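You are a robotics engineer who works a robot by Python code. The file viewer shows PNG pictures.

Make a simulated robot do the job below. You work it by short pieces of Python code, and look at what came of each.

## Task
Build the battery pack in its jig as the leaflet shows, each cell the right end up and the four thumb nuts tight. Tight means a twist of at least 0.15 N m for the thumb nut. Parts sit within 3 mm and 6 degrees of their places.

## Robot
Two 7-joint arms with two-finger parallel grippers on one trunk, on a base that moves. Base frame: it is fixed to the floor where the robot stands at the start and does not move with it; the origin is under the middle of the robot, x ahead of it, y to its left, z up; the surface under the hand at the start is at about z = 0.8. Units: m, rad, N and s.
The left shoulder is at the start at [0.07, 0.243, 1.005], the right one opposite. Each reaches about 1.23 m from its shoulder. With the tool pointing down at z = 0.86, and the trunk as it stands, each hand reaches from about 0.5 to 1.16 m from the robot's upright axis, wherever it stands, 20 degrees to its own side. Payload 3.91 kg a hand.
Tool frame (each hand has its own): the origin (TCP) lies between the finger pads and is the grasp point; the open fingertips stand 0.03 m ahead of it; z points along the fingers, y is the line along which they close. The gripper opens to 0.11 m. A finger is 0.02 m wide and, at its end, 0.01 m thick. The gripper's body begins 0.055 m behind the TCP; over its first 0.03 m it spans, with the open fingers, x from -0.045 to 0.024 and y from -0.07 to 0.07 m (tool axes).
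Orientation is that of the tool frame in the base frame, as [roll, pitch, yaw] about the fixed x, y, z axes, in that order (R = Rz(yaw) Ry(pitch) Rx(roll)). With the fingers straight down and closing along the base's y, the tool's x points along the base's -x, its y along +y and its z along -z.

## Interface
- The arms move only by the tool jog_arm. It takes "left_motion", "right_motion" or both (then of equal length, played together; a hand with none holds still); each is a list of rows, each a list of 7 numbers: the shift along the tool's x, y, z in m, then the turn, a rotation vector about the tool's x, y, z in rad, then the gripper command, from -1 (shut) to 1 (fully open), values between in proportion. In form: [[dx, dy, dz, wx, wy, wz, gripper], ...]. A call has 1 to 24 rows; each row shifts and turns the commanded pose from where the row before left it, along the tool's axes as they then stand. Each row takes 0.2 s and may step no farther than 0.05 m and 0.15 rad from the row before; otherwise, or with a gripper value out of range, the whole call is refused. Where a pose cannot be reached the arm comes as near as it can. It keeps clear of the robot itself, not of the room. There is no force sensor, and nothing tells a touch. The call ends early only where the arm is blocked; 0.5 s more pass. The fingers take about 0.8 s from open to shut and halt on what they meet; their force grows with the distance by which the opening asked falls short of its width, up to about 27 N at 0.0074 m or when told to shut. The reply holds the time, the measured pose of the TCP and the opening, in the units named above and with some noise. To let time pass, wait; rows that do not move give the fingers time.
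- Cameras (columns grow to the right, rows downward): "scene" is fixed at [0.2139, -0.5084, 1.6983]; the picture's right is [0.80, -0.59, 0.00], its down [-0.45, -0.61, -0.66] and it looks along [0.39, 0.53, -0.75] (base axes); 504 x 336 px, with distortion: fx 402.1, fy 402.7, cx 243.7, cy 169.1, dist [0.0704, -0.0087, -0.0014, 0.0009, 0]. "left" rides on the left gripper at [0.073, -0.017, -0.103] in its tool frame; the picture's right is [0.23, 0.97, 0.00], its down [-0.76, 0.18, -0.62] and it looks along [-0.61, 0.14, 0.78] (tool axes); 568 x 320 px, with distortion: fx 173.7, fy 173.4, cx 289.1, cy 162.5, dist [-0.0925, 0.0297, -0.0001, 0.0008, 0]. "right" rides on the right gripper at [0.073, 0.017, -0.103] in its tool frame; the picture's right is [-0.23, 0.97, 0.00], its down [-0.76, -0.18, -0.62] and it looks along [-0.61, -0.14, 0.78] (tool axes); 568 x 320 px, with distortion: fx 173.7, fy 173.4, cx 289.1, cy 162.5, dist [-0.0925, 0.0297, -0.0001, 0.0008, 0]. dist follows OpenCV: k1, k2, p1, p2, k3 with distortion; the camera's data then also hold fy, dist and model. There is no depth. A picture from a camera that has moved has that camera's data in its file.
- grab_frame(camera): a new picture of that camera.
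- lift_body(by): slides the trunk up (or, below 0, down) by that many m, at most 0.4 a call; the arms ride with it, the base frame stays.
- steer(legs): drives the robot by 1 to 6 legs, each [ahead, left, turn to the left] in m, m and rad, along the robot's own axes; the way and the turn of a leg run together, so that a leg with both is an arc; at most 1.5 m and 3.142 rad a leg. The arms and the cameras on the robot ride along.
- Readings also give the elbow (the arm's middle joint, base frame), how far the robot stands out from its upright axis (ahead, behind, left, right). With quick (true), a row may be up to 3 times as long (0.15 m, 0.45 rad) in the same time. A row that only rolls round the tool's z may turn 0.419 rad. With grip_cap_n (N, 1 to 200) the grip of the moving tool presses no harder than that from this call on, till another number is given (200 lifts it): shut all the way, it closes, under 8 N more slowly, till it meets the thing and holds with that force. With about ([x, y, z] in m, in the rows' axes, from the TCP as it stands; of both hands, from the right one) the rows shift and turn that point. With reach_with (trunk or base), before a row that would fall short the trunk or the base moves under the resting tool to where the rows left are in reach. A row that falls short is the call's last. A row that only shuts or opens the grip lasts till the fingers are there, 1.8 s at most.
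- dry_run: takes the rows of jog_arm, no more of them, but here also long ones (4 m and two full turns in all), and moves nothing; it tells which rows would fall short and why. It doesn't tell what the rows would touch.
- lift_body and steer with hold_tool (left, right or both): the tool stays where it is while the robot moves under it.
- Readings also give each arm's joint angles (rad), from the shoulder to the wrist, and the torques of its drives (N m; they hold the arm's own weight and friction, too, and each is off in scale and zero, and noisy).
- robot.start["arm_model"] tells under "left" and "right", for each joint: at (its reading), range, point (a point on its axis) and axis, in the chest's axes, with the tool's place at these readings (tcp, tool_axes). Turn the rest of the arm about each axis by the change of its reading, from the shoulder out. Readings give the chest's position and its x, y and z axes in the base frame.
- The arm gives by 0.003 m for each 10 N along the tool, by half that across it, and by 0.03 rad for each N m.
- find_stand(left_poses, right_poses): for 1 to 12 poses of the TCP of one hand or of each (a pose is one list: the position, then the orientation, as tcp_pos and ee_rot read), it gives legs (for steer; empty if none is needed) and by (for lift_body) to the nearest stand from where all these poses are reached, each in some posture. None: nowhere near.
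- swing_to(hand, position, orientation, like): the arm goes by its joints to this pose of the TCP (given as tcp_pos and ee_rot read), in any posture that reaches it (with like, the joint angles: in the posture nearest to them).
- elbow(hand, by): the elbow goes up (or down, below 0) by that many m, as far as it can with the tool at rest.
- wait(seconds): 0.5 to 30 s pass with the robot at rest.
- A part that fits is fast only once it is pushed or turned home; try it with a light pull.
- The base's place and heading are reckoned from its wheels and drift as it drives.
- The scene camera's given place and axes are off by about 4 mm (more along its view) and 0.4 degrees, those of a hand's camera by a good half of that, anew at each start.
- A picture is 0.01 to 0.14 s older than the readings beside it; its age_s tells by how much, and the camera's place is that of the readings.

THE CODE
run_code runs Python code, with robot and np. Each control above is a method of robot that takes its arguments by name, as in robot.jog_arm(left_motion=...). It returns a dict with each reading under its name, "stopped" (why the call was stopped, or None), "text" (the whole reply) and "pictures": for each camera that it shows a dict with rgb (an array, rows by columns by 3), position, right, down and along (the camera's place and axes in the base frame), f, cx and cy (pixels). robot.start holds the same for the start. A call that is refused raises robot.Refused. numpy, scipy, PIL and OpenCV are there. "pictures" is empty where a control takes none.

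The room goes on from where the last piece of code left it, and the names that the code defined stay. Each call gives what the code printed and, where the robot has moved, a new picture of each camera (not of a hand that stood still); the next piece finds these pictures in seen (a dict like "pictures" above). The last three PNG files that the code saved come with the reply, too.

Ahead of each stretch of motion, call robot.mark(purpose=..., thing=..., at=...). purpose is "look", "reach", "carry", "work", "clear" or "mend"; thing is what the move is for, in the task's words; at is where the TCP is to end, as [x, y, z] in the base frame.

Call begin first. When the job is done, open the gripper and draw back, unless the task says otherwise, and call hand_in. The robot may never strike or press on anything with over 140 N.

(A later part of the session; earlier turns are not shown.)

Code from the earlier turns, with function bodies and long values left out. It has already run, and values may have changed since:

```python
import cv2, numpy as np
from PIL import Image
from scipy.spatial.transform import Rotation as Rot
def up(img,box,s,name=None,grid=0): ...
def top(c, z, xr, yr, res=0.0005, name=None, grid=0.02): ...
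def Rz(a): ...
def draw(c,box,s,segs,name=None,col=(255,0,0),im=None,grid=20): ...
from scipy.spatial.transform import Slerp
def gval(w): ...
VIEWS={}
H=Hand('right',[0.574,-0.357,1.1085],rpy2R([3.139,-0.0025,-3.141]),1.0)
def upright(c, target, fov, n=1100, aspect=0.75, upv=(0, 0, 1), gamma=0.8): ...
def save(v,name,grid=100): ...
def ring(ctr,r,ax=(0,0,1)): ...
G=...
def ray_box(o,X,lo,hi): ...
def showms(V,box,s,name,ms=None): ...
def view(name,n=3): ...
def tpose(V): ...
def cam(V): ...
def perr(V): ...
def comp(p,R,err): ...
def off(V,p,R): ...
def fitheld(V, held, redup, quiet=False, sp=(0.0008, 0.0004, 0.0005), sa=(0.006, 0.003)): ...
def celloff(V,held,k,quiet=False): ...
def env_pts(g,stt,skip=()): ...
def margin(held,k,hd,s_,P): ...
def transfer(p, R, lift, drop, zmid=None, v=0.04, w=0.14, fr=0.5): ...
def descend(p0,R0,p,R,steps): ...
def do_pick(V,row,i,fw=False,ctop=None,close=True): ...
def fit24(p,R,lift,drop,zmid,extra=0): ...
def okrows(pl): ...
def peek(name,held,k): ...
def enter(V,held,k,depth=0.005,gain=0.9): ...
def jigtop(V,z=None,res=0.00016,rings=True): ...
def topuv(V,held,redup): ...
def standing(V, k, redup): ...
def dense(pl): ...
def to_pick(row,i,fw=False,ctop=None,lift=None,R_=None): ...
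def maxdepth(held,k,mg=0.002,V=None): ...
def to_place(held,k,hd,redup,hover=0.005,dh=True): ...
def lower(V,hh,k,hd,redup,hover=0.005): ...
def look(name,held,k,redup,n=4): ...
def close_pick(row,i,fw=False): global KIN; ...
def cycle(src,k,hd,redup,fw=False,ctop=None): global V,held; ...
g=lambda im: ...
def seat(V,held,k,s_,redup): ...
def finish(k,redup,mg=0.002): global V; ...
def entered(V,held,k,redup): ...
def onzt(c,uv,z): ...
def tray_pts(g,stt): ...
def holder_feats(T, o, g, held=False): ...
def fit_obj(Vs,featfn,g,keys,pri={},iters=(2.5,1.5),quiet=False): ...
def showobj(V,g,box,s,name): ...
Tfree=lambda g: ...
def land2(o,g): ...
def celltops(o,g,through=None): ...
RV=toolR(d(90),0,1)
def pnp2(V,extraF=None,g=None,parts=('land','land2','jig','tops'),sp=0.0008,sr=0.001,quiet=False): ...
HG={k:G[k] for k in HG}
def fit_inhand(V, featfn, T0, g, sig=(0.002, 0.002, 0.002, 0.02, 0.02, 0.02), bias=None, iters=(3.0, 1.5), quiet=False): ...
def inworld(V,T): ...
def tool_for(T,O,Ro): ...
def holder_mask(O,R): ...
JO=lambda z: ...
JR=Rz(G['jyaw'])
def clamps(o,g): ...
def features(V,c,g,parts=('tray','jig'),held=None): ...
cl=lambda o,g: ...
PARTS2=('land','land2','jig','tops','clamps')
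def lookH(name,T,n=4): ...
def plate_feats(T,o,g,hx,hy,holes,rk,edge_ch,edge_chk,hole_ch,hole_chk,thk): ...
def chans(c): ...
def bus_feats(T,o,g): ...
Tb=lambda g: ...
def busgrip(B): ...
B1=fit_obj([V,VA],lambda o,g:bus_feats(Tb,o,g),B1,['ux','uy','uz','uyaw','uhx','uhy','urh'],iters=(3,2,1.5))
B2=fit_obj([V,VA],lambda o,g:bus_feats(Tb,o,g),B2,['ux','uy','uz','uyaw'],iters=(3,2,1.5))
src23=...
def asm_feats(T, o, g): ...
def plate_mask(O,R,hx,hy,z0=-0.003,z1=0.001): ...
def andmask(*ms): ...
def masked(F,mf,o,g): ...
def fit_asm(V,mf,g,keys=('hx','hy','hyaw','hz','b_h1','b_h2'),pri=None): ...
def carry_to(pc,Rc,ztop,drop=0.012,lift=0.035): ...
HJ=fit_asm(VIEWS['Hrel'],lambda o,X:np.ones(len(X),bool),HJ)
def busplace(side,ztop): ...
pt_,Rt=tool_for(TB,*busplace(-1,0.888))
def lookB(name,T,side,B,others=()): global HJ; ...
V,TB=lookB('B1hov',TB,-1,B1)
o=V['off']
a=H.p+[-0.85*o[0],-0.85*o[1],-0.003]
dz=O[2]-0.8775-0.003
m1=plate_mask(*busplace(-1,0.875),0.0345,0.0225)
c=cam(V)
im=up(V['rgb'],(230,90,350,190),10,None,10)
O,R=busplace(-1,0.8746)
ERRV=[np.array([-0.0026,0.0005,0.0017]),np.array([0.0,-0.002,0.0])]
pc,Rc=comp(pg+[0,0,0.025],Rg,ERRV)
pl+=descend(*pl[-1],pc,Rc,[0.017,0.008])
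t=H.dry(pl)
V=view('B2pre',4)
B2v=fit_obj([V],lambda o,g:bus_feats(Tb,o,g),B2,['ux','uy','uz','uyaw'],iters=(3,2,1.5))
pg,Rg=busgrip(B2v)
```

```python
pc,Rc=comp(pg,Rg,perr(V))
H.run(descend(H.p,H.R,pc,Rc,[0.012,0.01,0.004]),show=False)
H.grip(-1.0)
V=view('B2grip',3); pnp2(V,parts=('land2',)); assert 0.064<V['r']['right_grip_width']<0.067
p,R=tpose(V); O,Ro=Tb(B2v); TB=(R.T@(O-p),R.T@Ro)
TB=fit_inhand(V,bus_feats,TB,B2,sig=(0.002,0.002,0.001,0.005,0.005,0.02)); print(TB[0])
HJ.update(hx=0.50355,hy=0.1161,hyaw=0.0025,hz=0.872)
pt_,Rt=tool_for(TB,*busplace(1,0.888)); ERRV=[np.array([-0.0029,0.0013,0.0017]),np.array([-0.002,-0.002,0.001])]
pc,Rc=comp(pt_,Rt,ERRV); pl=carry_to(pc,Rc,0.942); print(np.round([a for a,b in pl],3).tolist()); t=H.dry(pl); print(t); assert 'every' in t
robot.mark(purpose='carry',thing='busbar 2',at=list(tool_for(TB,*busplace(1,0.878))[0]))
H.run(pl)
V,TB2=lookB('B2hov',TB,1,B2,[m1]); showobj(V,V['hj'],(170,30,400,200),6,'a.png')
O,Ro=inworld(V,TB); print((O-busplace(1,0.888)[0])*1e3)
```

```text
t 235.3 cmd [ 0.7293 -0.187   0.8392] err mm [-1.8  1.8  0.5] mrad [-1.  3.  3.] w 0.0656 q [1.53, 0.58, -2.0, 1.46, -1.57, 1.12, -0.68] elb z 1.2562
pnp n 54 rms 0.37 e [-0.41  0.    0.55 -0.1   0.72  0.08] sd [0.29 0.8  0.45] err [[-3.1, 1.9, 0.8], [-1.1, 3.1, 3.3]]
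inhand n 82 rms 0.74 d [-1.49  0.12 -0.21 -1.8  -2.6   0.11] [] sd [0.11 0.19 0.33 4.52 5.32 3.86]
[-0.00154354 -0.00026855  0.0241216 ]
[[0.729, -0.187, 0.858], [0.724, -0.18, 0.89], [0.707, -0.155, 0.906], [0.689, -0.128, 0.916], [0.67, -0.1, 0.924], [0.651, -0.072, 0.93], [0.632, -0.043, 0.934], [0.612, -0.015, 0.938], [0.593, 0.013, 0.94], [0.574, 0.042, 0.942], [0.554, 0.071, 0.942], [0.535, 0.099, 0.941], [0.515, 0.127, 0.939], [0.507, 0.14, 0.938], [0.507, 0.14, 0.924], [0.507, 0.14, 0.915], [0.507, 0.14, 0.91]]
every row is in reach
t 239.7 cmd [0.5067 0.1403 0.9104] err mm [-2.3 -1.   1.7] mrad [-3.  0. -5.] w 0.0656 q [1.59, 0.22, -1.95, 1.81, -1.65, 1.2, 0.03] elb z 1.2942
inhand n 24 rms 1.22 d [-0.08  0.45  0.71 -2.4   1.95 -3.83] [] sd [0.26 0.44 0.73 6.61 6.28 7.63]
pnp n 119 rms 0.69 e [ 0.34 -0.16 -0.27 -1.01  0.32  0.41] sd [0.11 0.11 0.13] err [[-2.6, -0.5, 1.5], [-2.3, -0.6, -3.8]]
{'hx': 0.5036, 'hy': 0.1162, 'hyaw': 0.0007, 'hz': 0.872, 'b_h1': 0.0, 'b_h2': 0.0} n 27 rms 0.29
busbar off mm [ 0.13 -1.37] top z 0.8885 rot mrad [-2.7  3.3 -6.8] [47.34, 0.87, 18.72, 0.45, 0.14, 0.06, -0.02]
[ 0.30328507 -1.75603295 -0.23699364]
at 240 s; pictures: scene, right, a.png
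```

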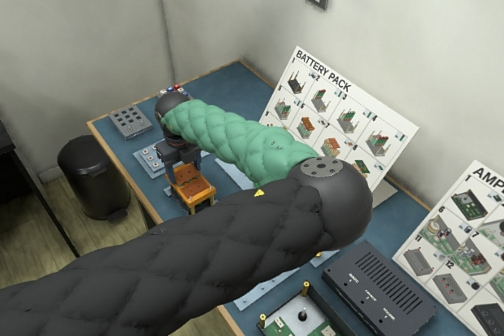

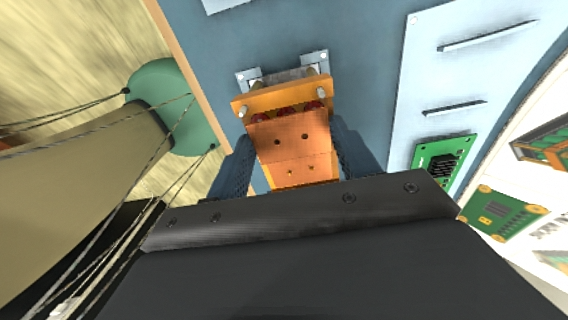

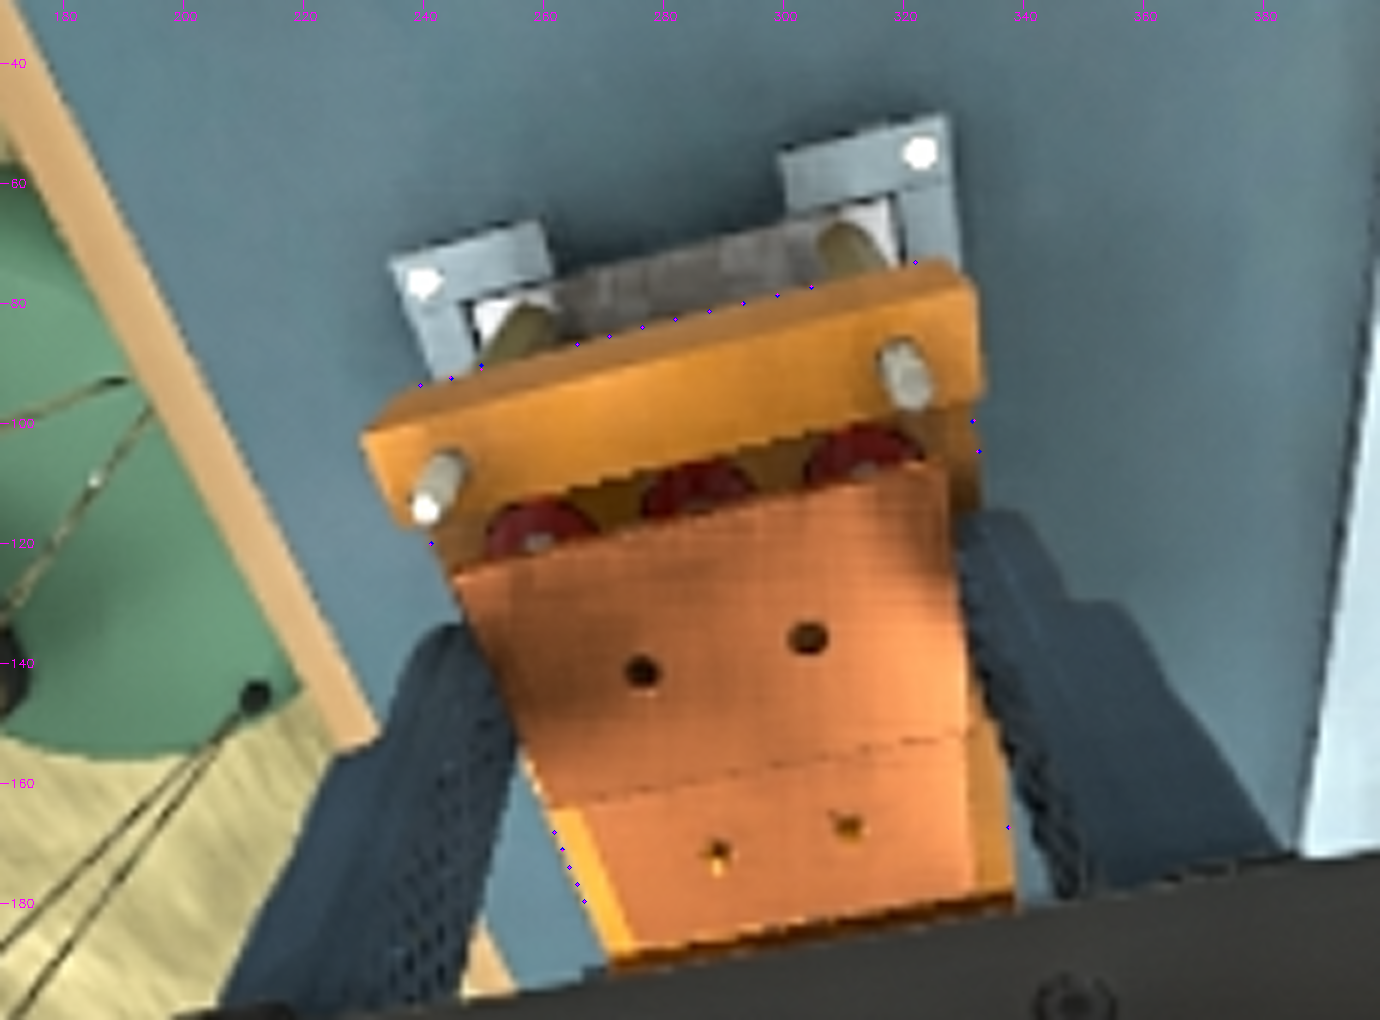

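```python
O,Ro=inworld(V,TB); a=H.p+[-0.0002,0.0014,-0.003]; dz=O[2]-0.8782-0.003
H.run([(a,H.R)]+descend(a,H.R,a-[0,0,dz],H.R,[0.003,0.0025,0.0015]))
V,TB2=lookB('B2in',TB,1,B2,[m1]); up(V['rgb'],(230,90,350,190),10,'a.png',10)
O,Ro=inworld(V,TB); print((O-busplace(1,0.878)[0])*1e3)
```

```text
t 240.9 cmd [0.5065 0.1417 0.9009] err mm [-2.9 -0.4  2.5] mrad [-3.  0. -5.] w 0.0656 q [1.58, 0.22, -1.96, 1.8, -1.66, 1.19, 0.03] elb z 1.2868
inhand n 18 rms 1.36 d [ 0.3  -0.06  0.38 -0.94  1.42 10.65] [] sd [ 0.19  0.44  0.7   6.11  6.16 10.87]
pnp n 105 rms 0.53 e [-0.11 -0.42 -0.52 -0.01  0.51  0.77] sd [0.13 0.11 0.12] err [[-2.2, -0.3, 1.4], [-2.7, 0.1, -4.0]]
{'hx': 0.5038, 'hy': 0.1161, 'hyaw': 0.0012, 'hz': 0.872, 'b_h1': 0.0, 'b_h2': 0.0} n 26 rms 0.31
busbar off mm [ 0.48 -0.27] top z 0.8785 rot mrad [-1.6  3.6  6.9] [47.68, -0.17, 19.19, -0.07, 0.19, 0.16, 0.02]
[ 0.43285024 -0.19754912  0.16640077]
at 241 s; pictures: scene, right, a.png
```

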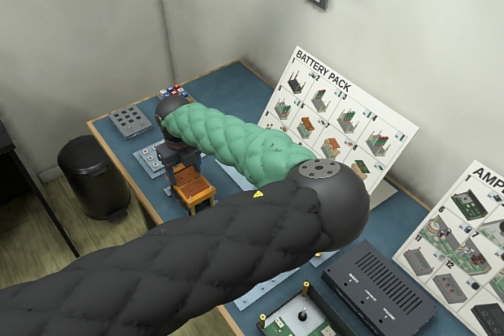

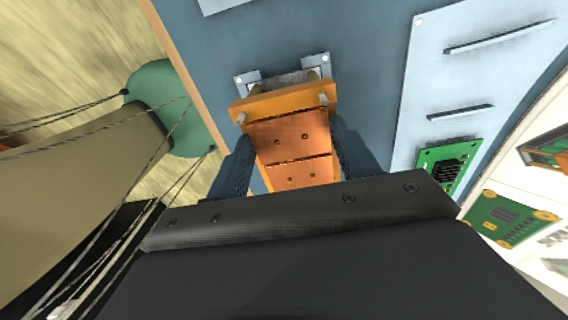

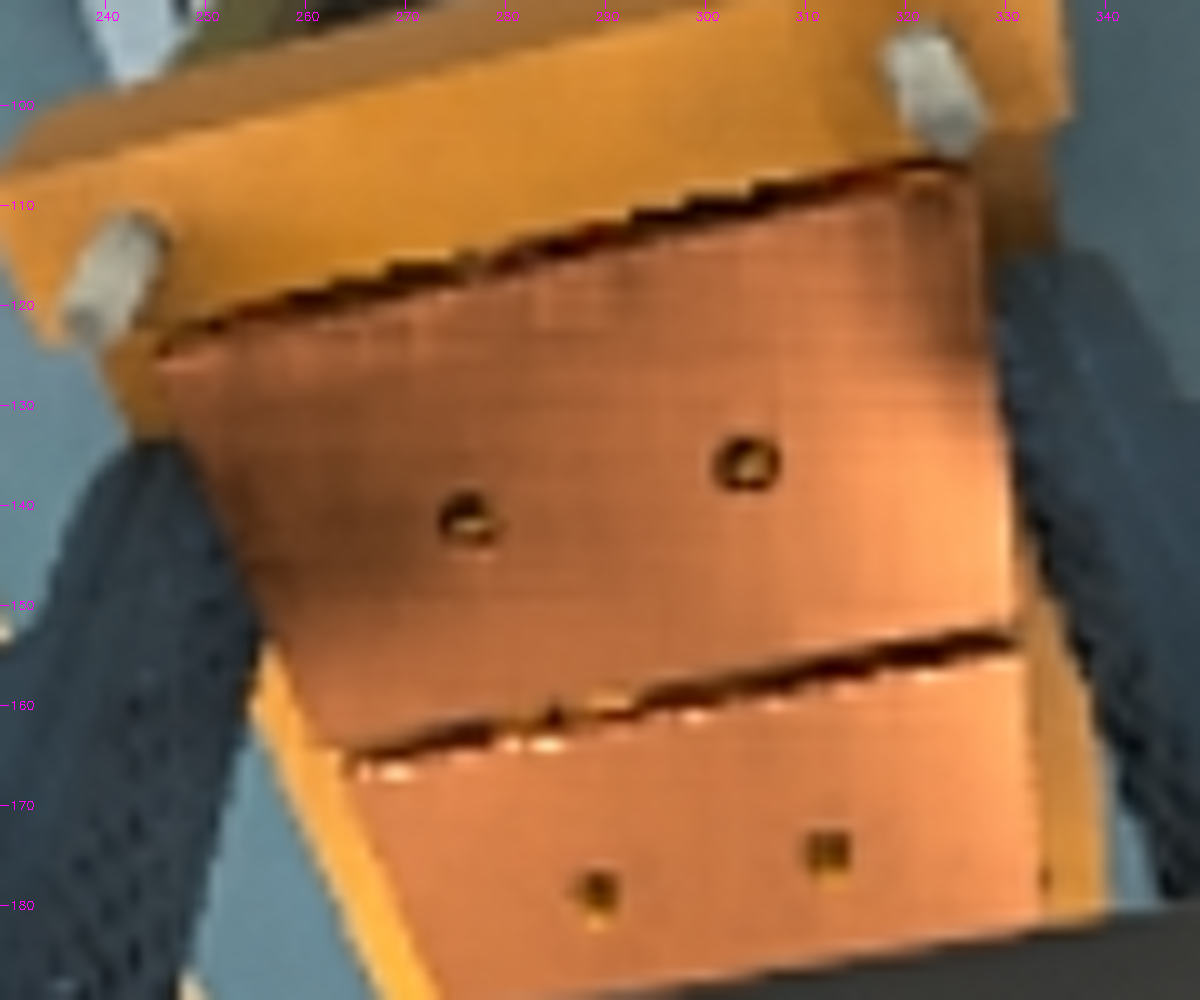

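```python
robot.mark(purpose='clear',thing='busbar 2',at=list(H.p+[0,0,0.03]))
H.grip(gval(0.075))
V=view('B2rel',4); m2=plate_mask(*busplace(1,0.875),0.0345,0.0225); V['maskfn']=andmask(m1,m2,holder_mask(*Tfree(HJ))); pnp2(V,parts=PARTS2)
c=cam(V); im=up(V['rgb'],(230,90,350,190),8,None,10); segs=[]
for side in (1,-1):
    O,R=busplace(side,0.8746); segs+=[ring(O+R@[s_*0.012,0,0],0.0023) for s_ in (1,-1)]+[np.array([O+R@[a*0.033,b*0.021,0] for a,b in ((1,1),(1,-1),(-1,-1),(-1,1),(1,1))])]
draw(c,(230,90,350,190),8,segs,'a.png',im=im,col=(0,255,255))
def board_feats(T,o,g):
    F=plate_feats(T,o,g,'vhx','vhy',[(a*0.03,b*0.055) for a in (1,-1) for b in (1,-1)],'vrh','g',lambda i,o:(i>25)&(o<0.3*i),'g',lambda i,o:(o>25)&(i<0.6*o),0.0016)
    O,R=T(g); ol=(o-O)@R
    for f in F:
        Xl=(f['fn'](g,o)[0]-O)@R; f['mask']=~(ray_box(ol,Xl,np.array([-0.016,0.002,0]),np.array([0.02,0.04,0.016]))|ray_box(ol,Xl,np.array([-0.012,-0.035,0]),np.array([0.016,-0.01,0.016])))
    return F
Tv=lambda g:(np.array([g['vx'],g['vy'],g['vz']]),Rz(g['vyaw']))
BD=dict(vx=0.7035,vy=-0.0105,vz=0.8158,vyaw=0.0,vhx=0.04,vhy=0.062,vrh=0.0028,b_pl=0.0)
BVs=[VIEWS[n] for n in ('A','top04','hov04','Hhov','B1pre','B1grip','B1hov','B2hov')]
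for V_ in BVs: V_['maskfn_']=V_.get('maskfn')
BD=fit_obj(BVs,lambda o,g:board_feats(Tv,o,g),BD,['vx','vy','vz','vyaw','vhx','vhy','vrh'],iters=(3,2,1.5))
ims=[top(cam(VIEWS[n]),BD['vz'],(0.655,0.755),(-0.08,0.06),0.0002,None,0.02) for n in ('top04','B1pre','Hhov','A')]
Image.fromarray(np.vstack([np.hstack(ims[:2]),np.hstack(ims[2:])])).save('b.png')
```

```text
t 241.6 cmd [0.5065 0.1417 0.9009] err mm [-3.1  0.   2.6] mrad [-3.  1.  4.] w 0.0745 q [1.58, 0.22, -1.96, 1.8, -1.66, 1.19, 0.02] elb z 1.2868
pnp n 106 rms 0.65 e [ 0.1   0.19 -0.24 -0.26  0.61  0.8 ] sd [0.14 0.11 0.13] err [[-2.4, 0.0, 1.5], [-2.1, 1.1, 5.0]]
{'vx': 0.7035, 'vy': -0.0107, 'vz': 0.8191, 'vyaw': 0.0008, 'vhx': 0.04, 'vhy': 0.0619, 'vrh': 0.0026} n 613 rms 0.67
at 242 s; pictures: scene, right, a.png, b.png
```

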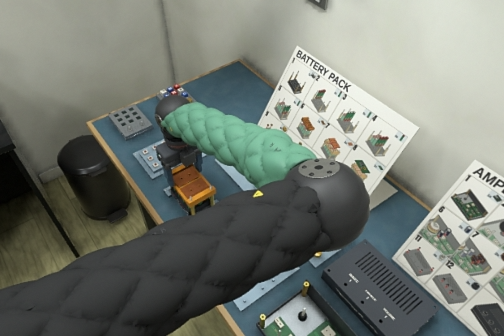

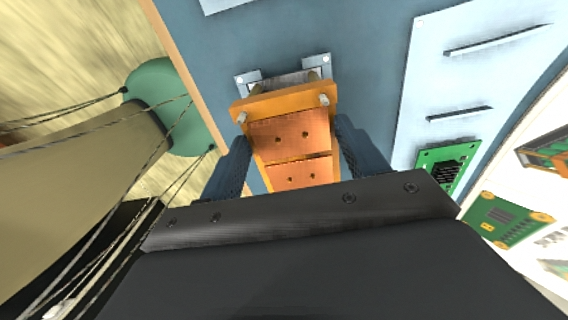

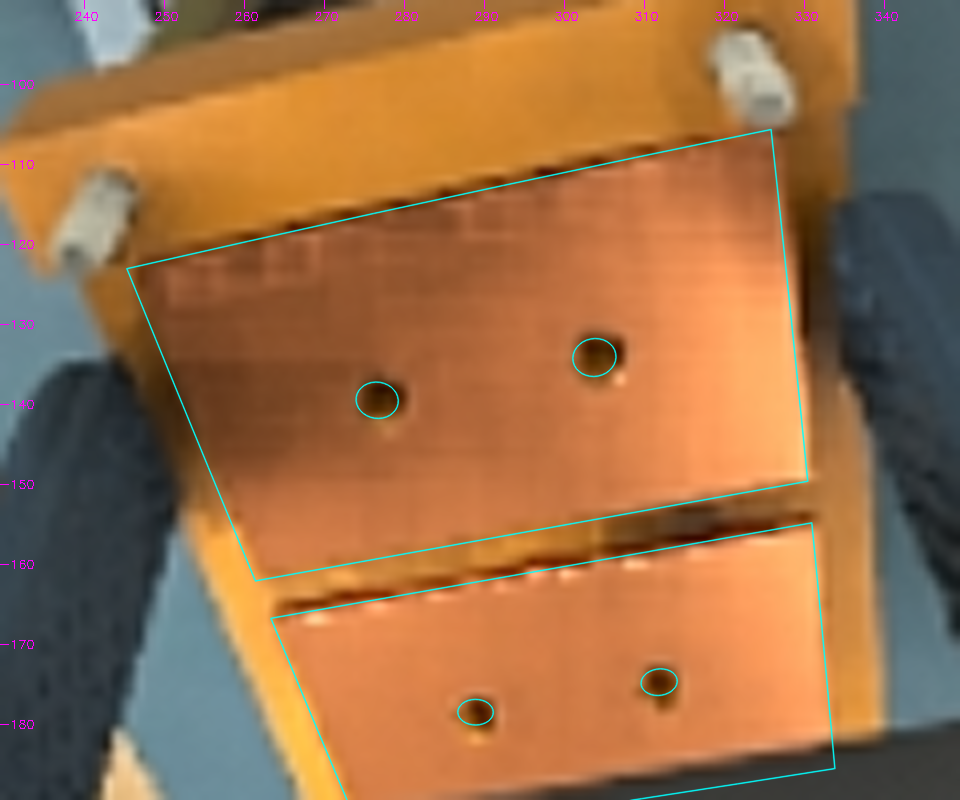

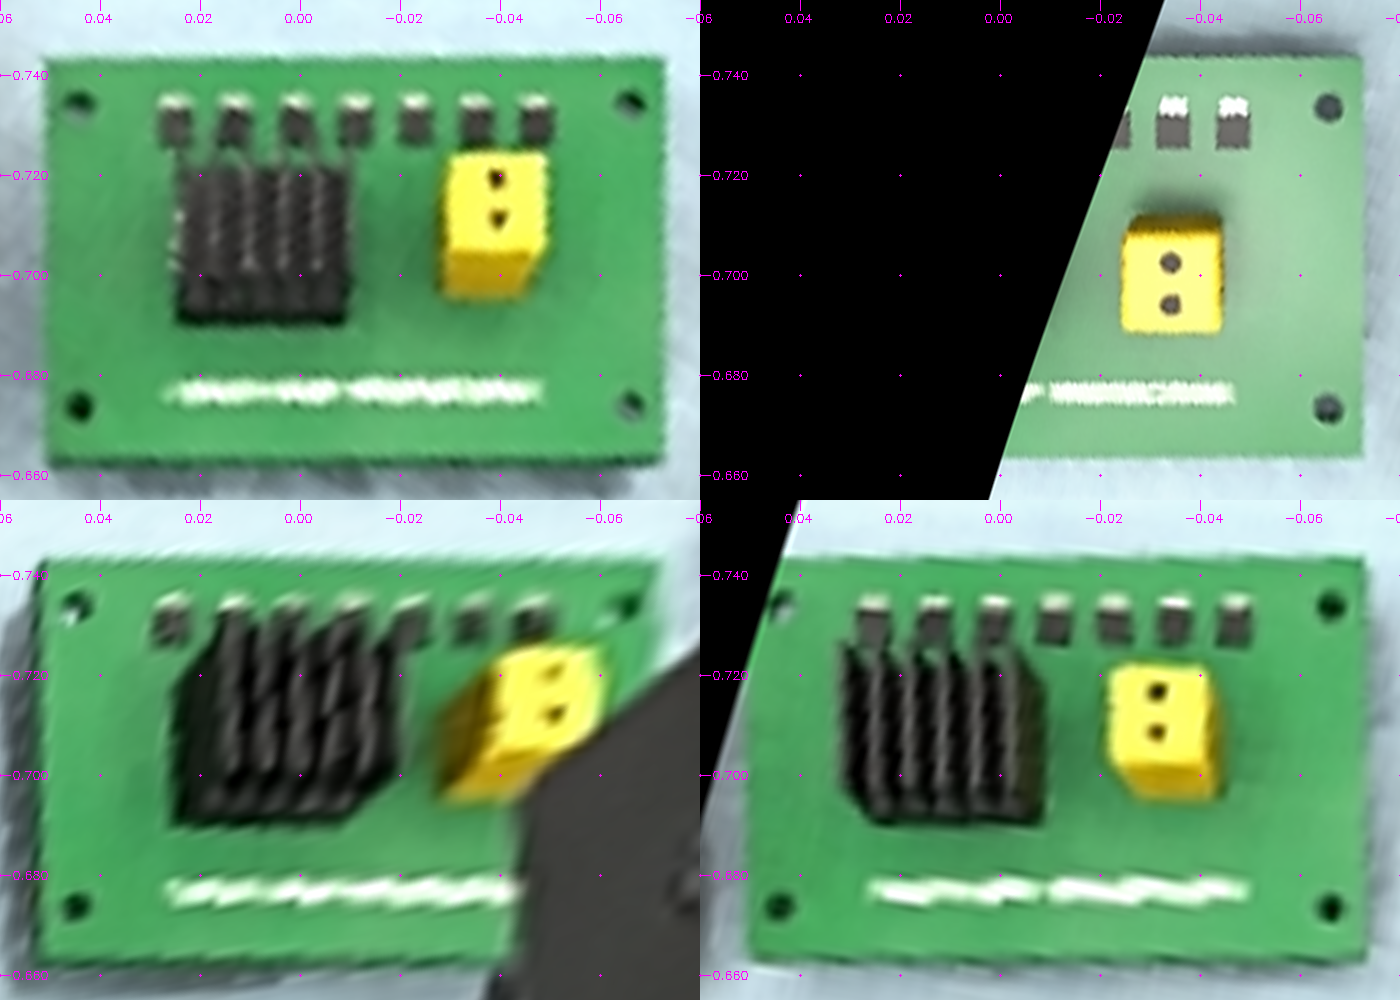

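```python
def boardgrip(B): return np.array([B['vx'],B['vy'],B['vz']-0.007+0.03]),Rz(B['vyaw'])@RV
pg,Rg=boardgrip(BD); ERRV=[np.array([-0.0025,0.0008,0.0015]),np.array([0.0,-0.002,0.001])]
pc,Rc=comp(pg+[0,0,0.028],Rg,ERRV)
pl=transfer(pc,Rc,0.942-H.p[2],0.025,0.942); pl+=descend(*pl[-1],pc,Rc,[0.017,0.008]); print(np.round([a for a,b in pl],3).tolist()); t=H.dry(pl); print(t); assert 'every' in t
ws=np.interp(np.arange(len(pl)),[0,1,5,len(pl)],[0.075,0.075,0.091,0.091])
robot.mark(purpose='reach',thing='board',at=list(pg))
H.run(pl,gs=[gval(w_) for w_ in ws])
V=view('Dpre',4); pnp2(V,parts=('land2','clamps'))
BDv=fit_obj([V],lambda o,g:board_feats(Tv,o,g),BD,['vx','vy','vz','vyaw'],iters=(3,2,1.5))
pg,Rg=boardgrip(BDv); print(off(V,pg+[0,0,0.028],Rg)); showobj(V,BDv,(150,0,450,210),4,'a.png')
```

```text
[[0.507, 0.142, 0.922], [0.52, 0.131, 0.942], [0.551, 0.108, 0.942], [0.581, 0.085, 0.942], [0.611, 0.062, 0.942], [0.64, 0.039, 0.935], [0.668, 0.018, 0.921], [0.694, -0.003, 0.902], [0.706, -0.012, 0.894], [0.706, -0.012, 0.877], [0.706, -0.012, 0.869]]
every row is in reach
t 244.3 cmd [ 0.706  -0.0115  0.8686] err mm [-1.8  2.3  3.5] mrad [ 2. -4.  5.] w 0.0904 q [1.54, 0.37, -1.95, 1.47, -1.57, 1.18, -0.47] elb z 1.2605
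pnp n 134 rms 0.48 e [-0.46  0.51  0.28  0.19  0.06  0.44] sd [0.14 0.19 0.29] err [[-2.1, 2.2, 3.6], [2.4, -4.7, 4.3]]
{'vx': 0.7035, 'vy': -0.0106, 'vz': 0.8193, 'vyaw': -0.0006} n 136 rms 0.34
off mm [0.34 1.27 1.96] mrad [ 2.4 -2.7  4.8]
at 244 s; pictures: scene, right, a.png
```

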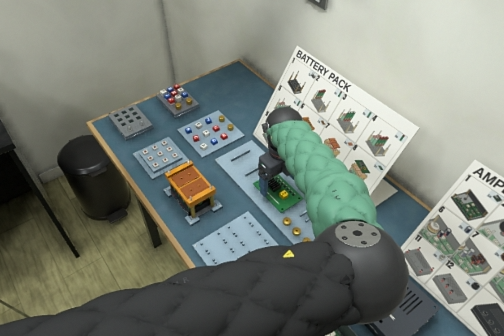

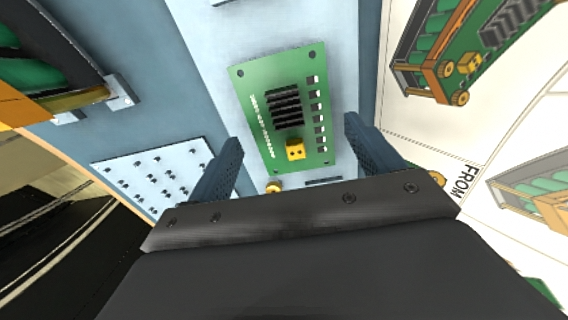

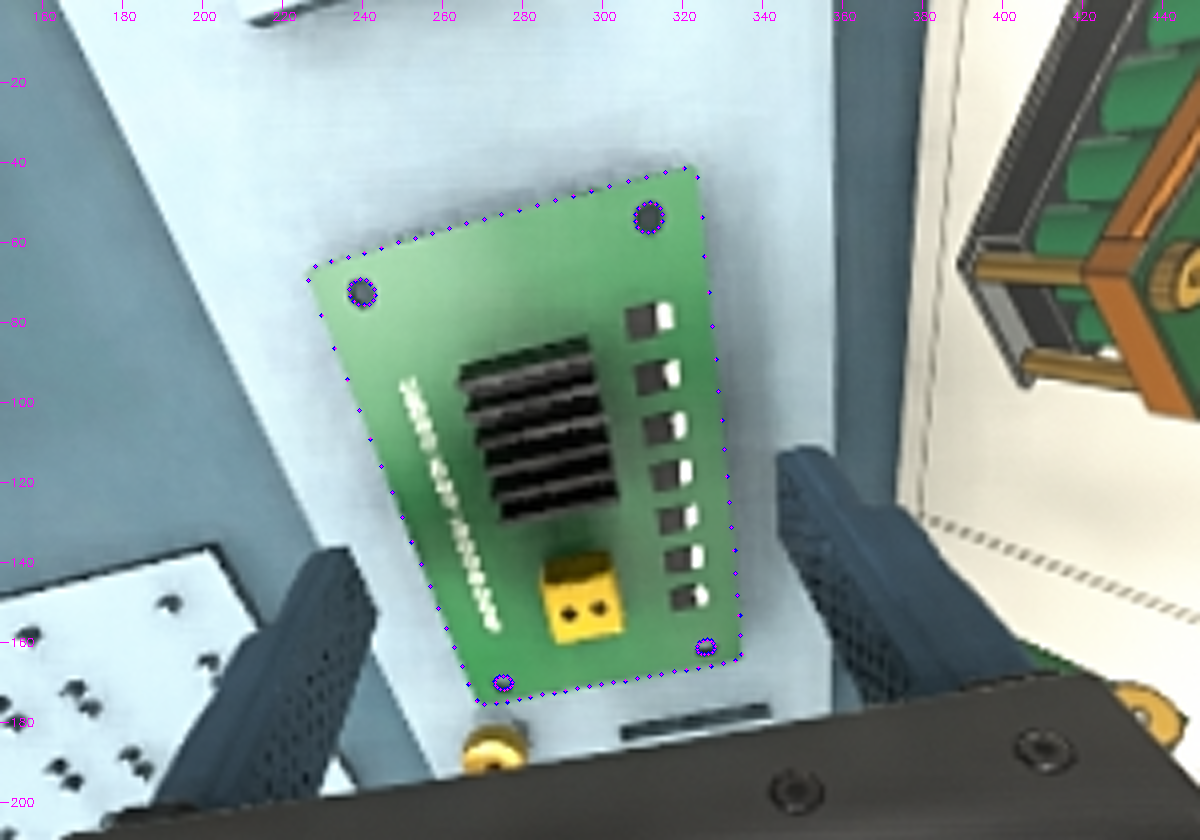

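```python
e=perr(V); pc,Rc=comp(pg,Rg,(e[0]-[0,0.0003,0.001],e[1]))
H.run(descend(H.p,H.R,pc,Rc,[0.013,0.012,0.005]),show=False)
H.grip(-1.0)
V=view('Dgrip',3); pnp2(V,parts=('land2',)); assert 0.078<V['r']['right_grip_width']<0.081
p,R=tpose(V); O,Ro=Tv(BDv); TD=(R.T@(O-p),R.T@Ro)
TD=fit_inhand(V,board_feats,TD,BD,sig=(0.002,0.002,0.001,0.005,0.005,0.02)); print(TD[0])
pt_,Rt=tool_for(TD,JO(G['zr']+0.003+0.006),JR); ERRV=[np.array([-0.0026,0.0008,0.0017]),np.array([-0.001,-0.001,0.0])]
pc,Rc=comp(pt_,Rt,ERRV); pl=carry_to(pc,Rc,0.946,lift=0.045); print(np.round([a for a,b in pl],3).tolist()); t=H.dry(pl); print(t); assert 'every' in t
```

```text
t 246.3 cmd [ 0.7056 -0.0125  0.8397] err mm [-3.3  0.3  2.8] mrad [ 1. -3.  1.] w 0.0795 q [1.51, 0.36, -1.96, 1.44, -1.59, 1.16, -0.47] elb z 1.2407
pnp n 88 rms 0.41 e [-0.3   0.46  0.87  0.08  0.83 -0.01] sd [0.25 0.24 0.48] err [[-3.1, 1.1, 2.9], [3.0, -3.2, 1.6]]
inhand n 75 rms 0.49 d [-1.24 -0.1   0.79  2.65 -1.19 -3.16] [] sd [0.09 0.05 0.25 4.25 4.84 1.34]
[ 0.00063854 -0.00017716  0.02253897]
[[0.706, -0.013, 0.858], [0.704, -0.012, 0.891], [0.684, 0.002, 0.913], [0.658, 0.018, 0.925], [0.631, 0.035, 0.934], [0.603, 0.053, 0.941], [0.575, 0.071, 0.945], [0.547, 0.089, 0.946], [0.519, 0.107, 0.944], [0.506, 0.115, 0.942], [0.506, 0.115, 0.933], [0.506, 0.115, 0.927], [0.506, 0.115, 0.924]]
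every row is in reach
at 246 s; pictures: scene, right
```

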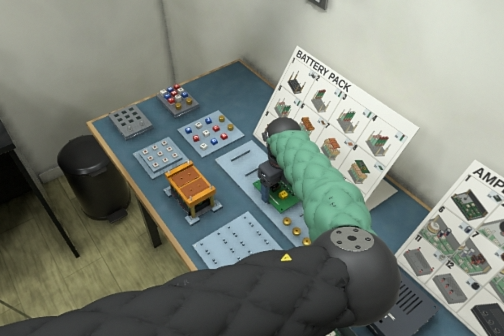

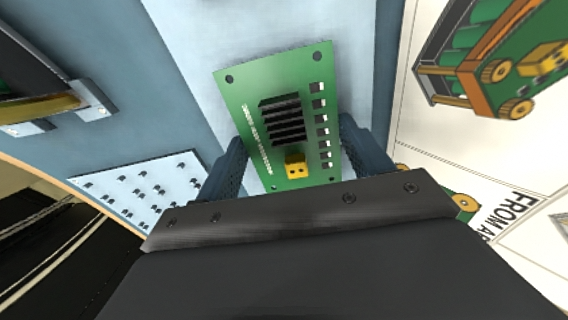

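```python
robot.mark(purpose='carry',thing='board',at=list(tool_for(TD,JO(0.8835),JR)[0]))
H.run(pl)
def lookD(name,T):
    V=view(name,4); T2=fit_inhand(V,board_feats,T,BD,sig=(0.0005,0.0005,0.0004,0.004,0.004,0.005))
    V['maskfn']=andmask(plate_mask(*inworld(V,T2),0.042,0.064,-0.004,0.002),lambda o,X:~ray_box(o-JO(0),X-JO(0),np.array([-0.042,-0.064,0.861]),np.array([0.042,0.064,0.8815])))
    pnp2(V,parts=('land','land2','jig','clamps'))
    O,Ro=inworld(V,T2); o=O-JO(0); w=Rot.from_matrix(Ro@JR.T).as_rotvec(); V['off']=o; V['w']=w
    print('board off mm',(o[:2]*1e3).round(2),'top z %.4f'%O[2],'rot mrad',(w*1e3).round(1),V['r']['right_joint torques']); return V,T2
V,TD2=lookD('Dhov',TD); showms(V,(150,0,430,200),5,'a.png')
```

```text
t 249.4 cmd [0.5064 0.1148 0.9243] err mm [-1.7  1.5  2.2] mrad [-3. -2.  5.] w 0.0795 q [1.61, 0.27, -1.93, 1.85, -1.65, 1.22, 0.01] elb z 1.2977
inhand n 71 rms 0.66 d [ 0.03  0.04 -0.02 -0.18  0.09  0.05] [] sd [0.08 0.05 0.21 3.25 3.83 1.29]
pnp n 85 rms 0.42 e [-0.83  0.09  0.13 -0.03  0.35  0.33] sd [0.18 0.13 0.15] err [[-2.5, 1.4, 1.6], [-1.4, -2.0, 4.2]]
board off mm [0.13 0.61] top z 0.9034 rot mrad [-0.6 -0.9  4.3] [46.47, 0.91, 18.63, -0.27, 0.06, 0.06, -0.03]
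at 249 s; pictures: scene, right, a.png
```

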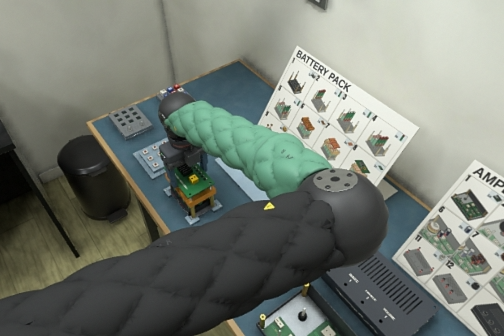

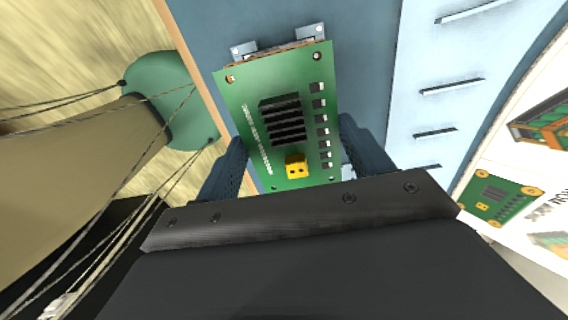

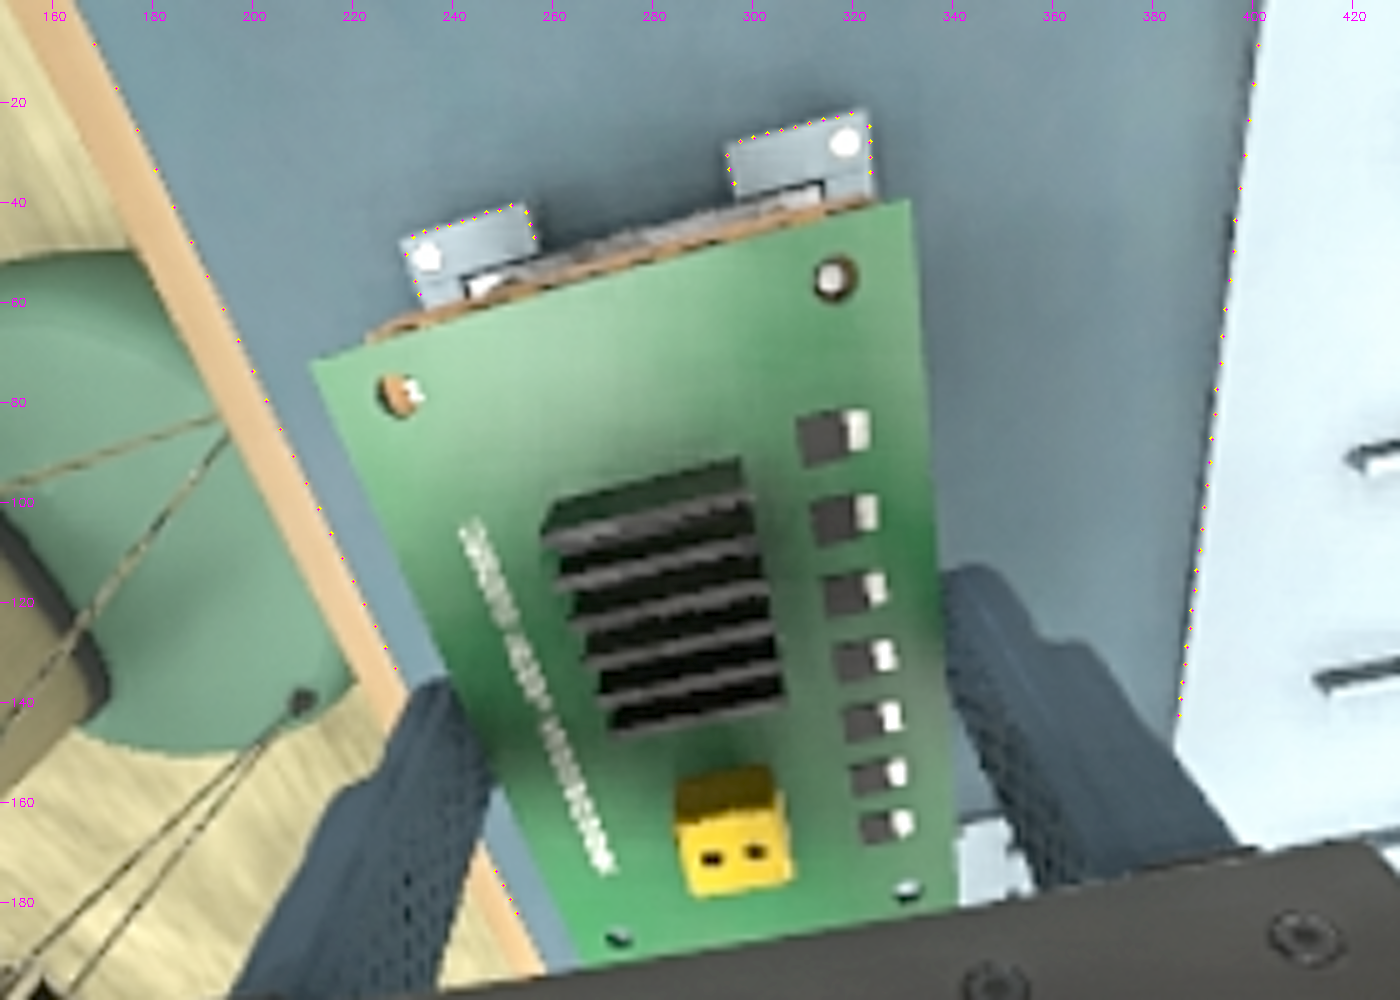

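```python
Rn=Rz(-0.003)@H.R; a=H.p+[-0.0001,-0.0005,-0.0035]
H.run([(a,Rn)]+descend(a,Rn,a-[0,0,0.0075],Rn,[0.0018,0.0017,0.002,0.002]))
V,TD2=lookD('Din',TD); up(V['rgb'],(200,30,360,200),6,'a.png',10)
```

```text
t 250.5 cmd [0.5063 0.1143 0.9133] err mm [-2.   0.5  3. ] mrad [-3. -2. -1.] w 0.0795 q [1.6, 0.27, -1.94, 1.85, -1.66, 1.22, 0.02] elb z 1.2904
inhand n 71 rms 1.00 d [-0.18  0.09  0.09  2.4  -6.04 -3.07] [] sd [0.11 0.06 0.24 3.89 8.15 1.51]
pnp n 89 rms 0.45 e [-1.31  0.27 -0.35 -0.29  0.71 -0.87] sd [0.2  0.13 0.13] err [[-2.8, 0.9, 2.2], [-2.3, -1.6, -1.1]]
board off mm [-0.48 -0.34] top z 0.8931 rot mrad [ 1.1 -6.7 -7.2] [47.41, 0.86, 18.78, 0.38, 0.1, 0.04, 0.0]
at 251 s; pictures: scene, right, a.png
```

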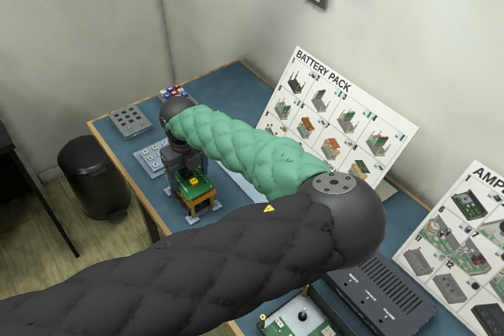

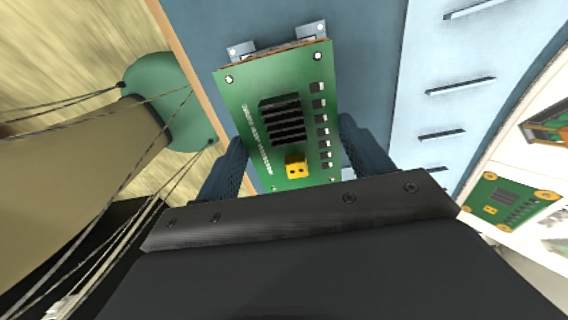

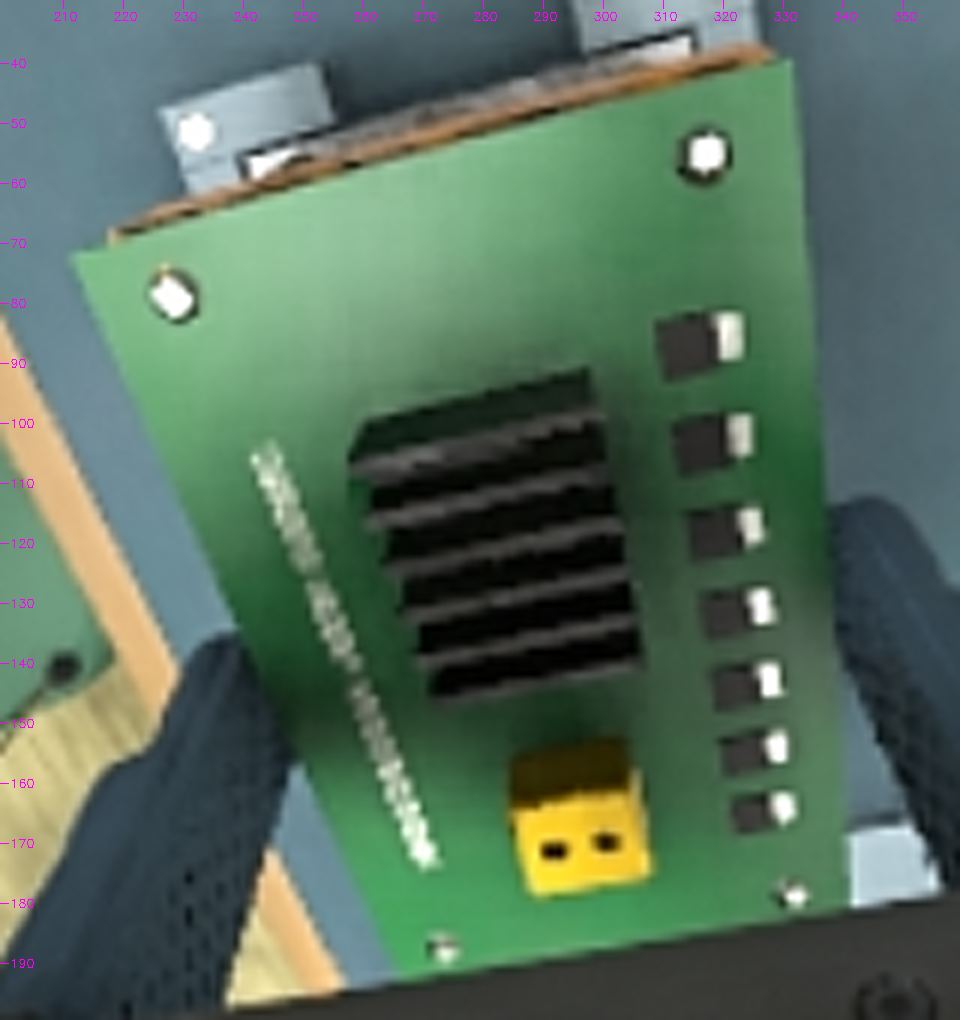

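```python
H.run(descend(H.p,H.R,H.p+[0.0002,0.0002,-0.0103],H.R,[0.0045,0.0038,0.002]))
V,TD2=lookD('Din2',TD)
robot.mark(purpose='clear',thing='board',at=list(H.p+[0,0,0.04]))
H.grip(gval(0.089))
V=view('Drel',4); blockmask=lambda o,X:~ray_box(o-JO(0),X-JO(0),np.array([-0.042,-0.064,0.861]),np.array([0.042,0.064,0.8845])); V['maskfn']=blockmask; pnp2(V,parts=('land','land2','jig','clamps'))
def board_feats_asm(T,o,g): return board_feats(T,o,g)[4:]
st0=V['st']; V['st']={'tray':set(),'jig':set()}
BJ=fit_obj([V],lambda o,g:board_feats_asm(Tv,o,g),dict(BD,vx=G['jx'],vy=G['jy'],vz=0.8835),['vx','vy','vz','vyaw'],iters=(2.5,1.5))
showobj(V,BJ,(200,20,360,200),6,'a.png')
vn=upright(cam(VIEWS['at15']),(0.658,-0.195,0.811),75,aspect=0.6); save(vn,'b.png')
```

```text
t 251.5 cmd [0.5065 0.1145 0.903 ] err mm [-2.5  1.2  3.5] mrad [-6.  2. -4.] w 0.0795 q [1.6, 0.26, -1.96, 1.84, -1.65, 1.2, 0.02] elb z 1.285
inhand n 68 rms 1.14 d [-0.01  0.04  0.18  1.09 -0.34 -0.54] [] sd [0.09 0.05 0.23 3.52 3.89 1.52]
pnp n 109 rms 0.55 e [-0.1   0.31  0.28 -0.97  0.19  0.09] sd [0.07 0.06 0.12] err [[-2.4, 1.3, 3.4], [-5.0, 0.4, -2.8]]
board off mm [0.29 0.11] top z 0.8841 rot mrad [-2.9  1.1 -6.3] [44.48, 1.19, 17.05, 0.35, 0.17, 0.1, -0.01]
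t 252.3 cmd [0.5065 0.1145 0.903 ] err mm [-2.6 -0.2  1.8] mrad [-5.  4. -3.] w 0.0886 q [1.6, 0.26, -1.96, 1.84, -1.65, 1.2, 0.02] elb z 1.2854
pnp n 109 rms 0.82 e [-0.25  1.54 -0.29 -0.92  0.02  0.07] sd [0.08 0.07 0.12] err [[-2.5, 1.0, 1.6], [-4.7, 2.5, -2.2]]
{'vx': 0.504, 'vy': 0.116, 'vz': 0.8839, 'vyaw': -0.0055} n 43 rms 0.21
at 252 s; pictures: scene, right, a.png, b.png
```

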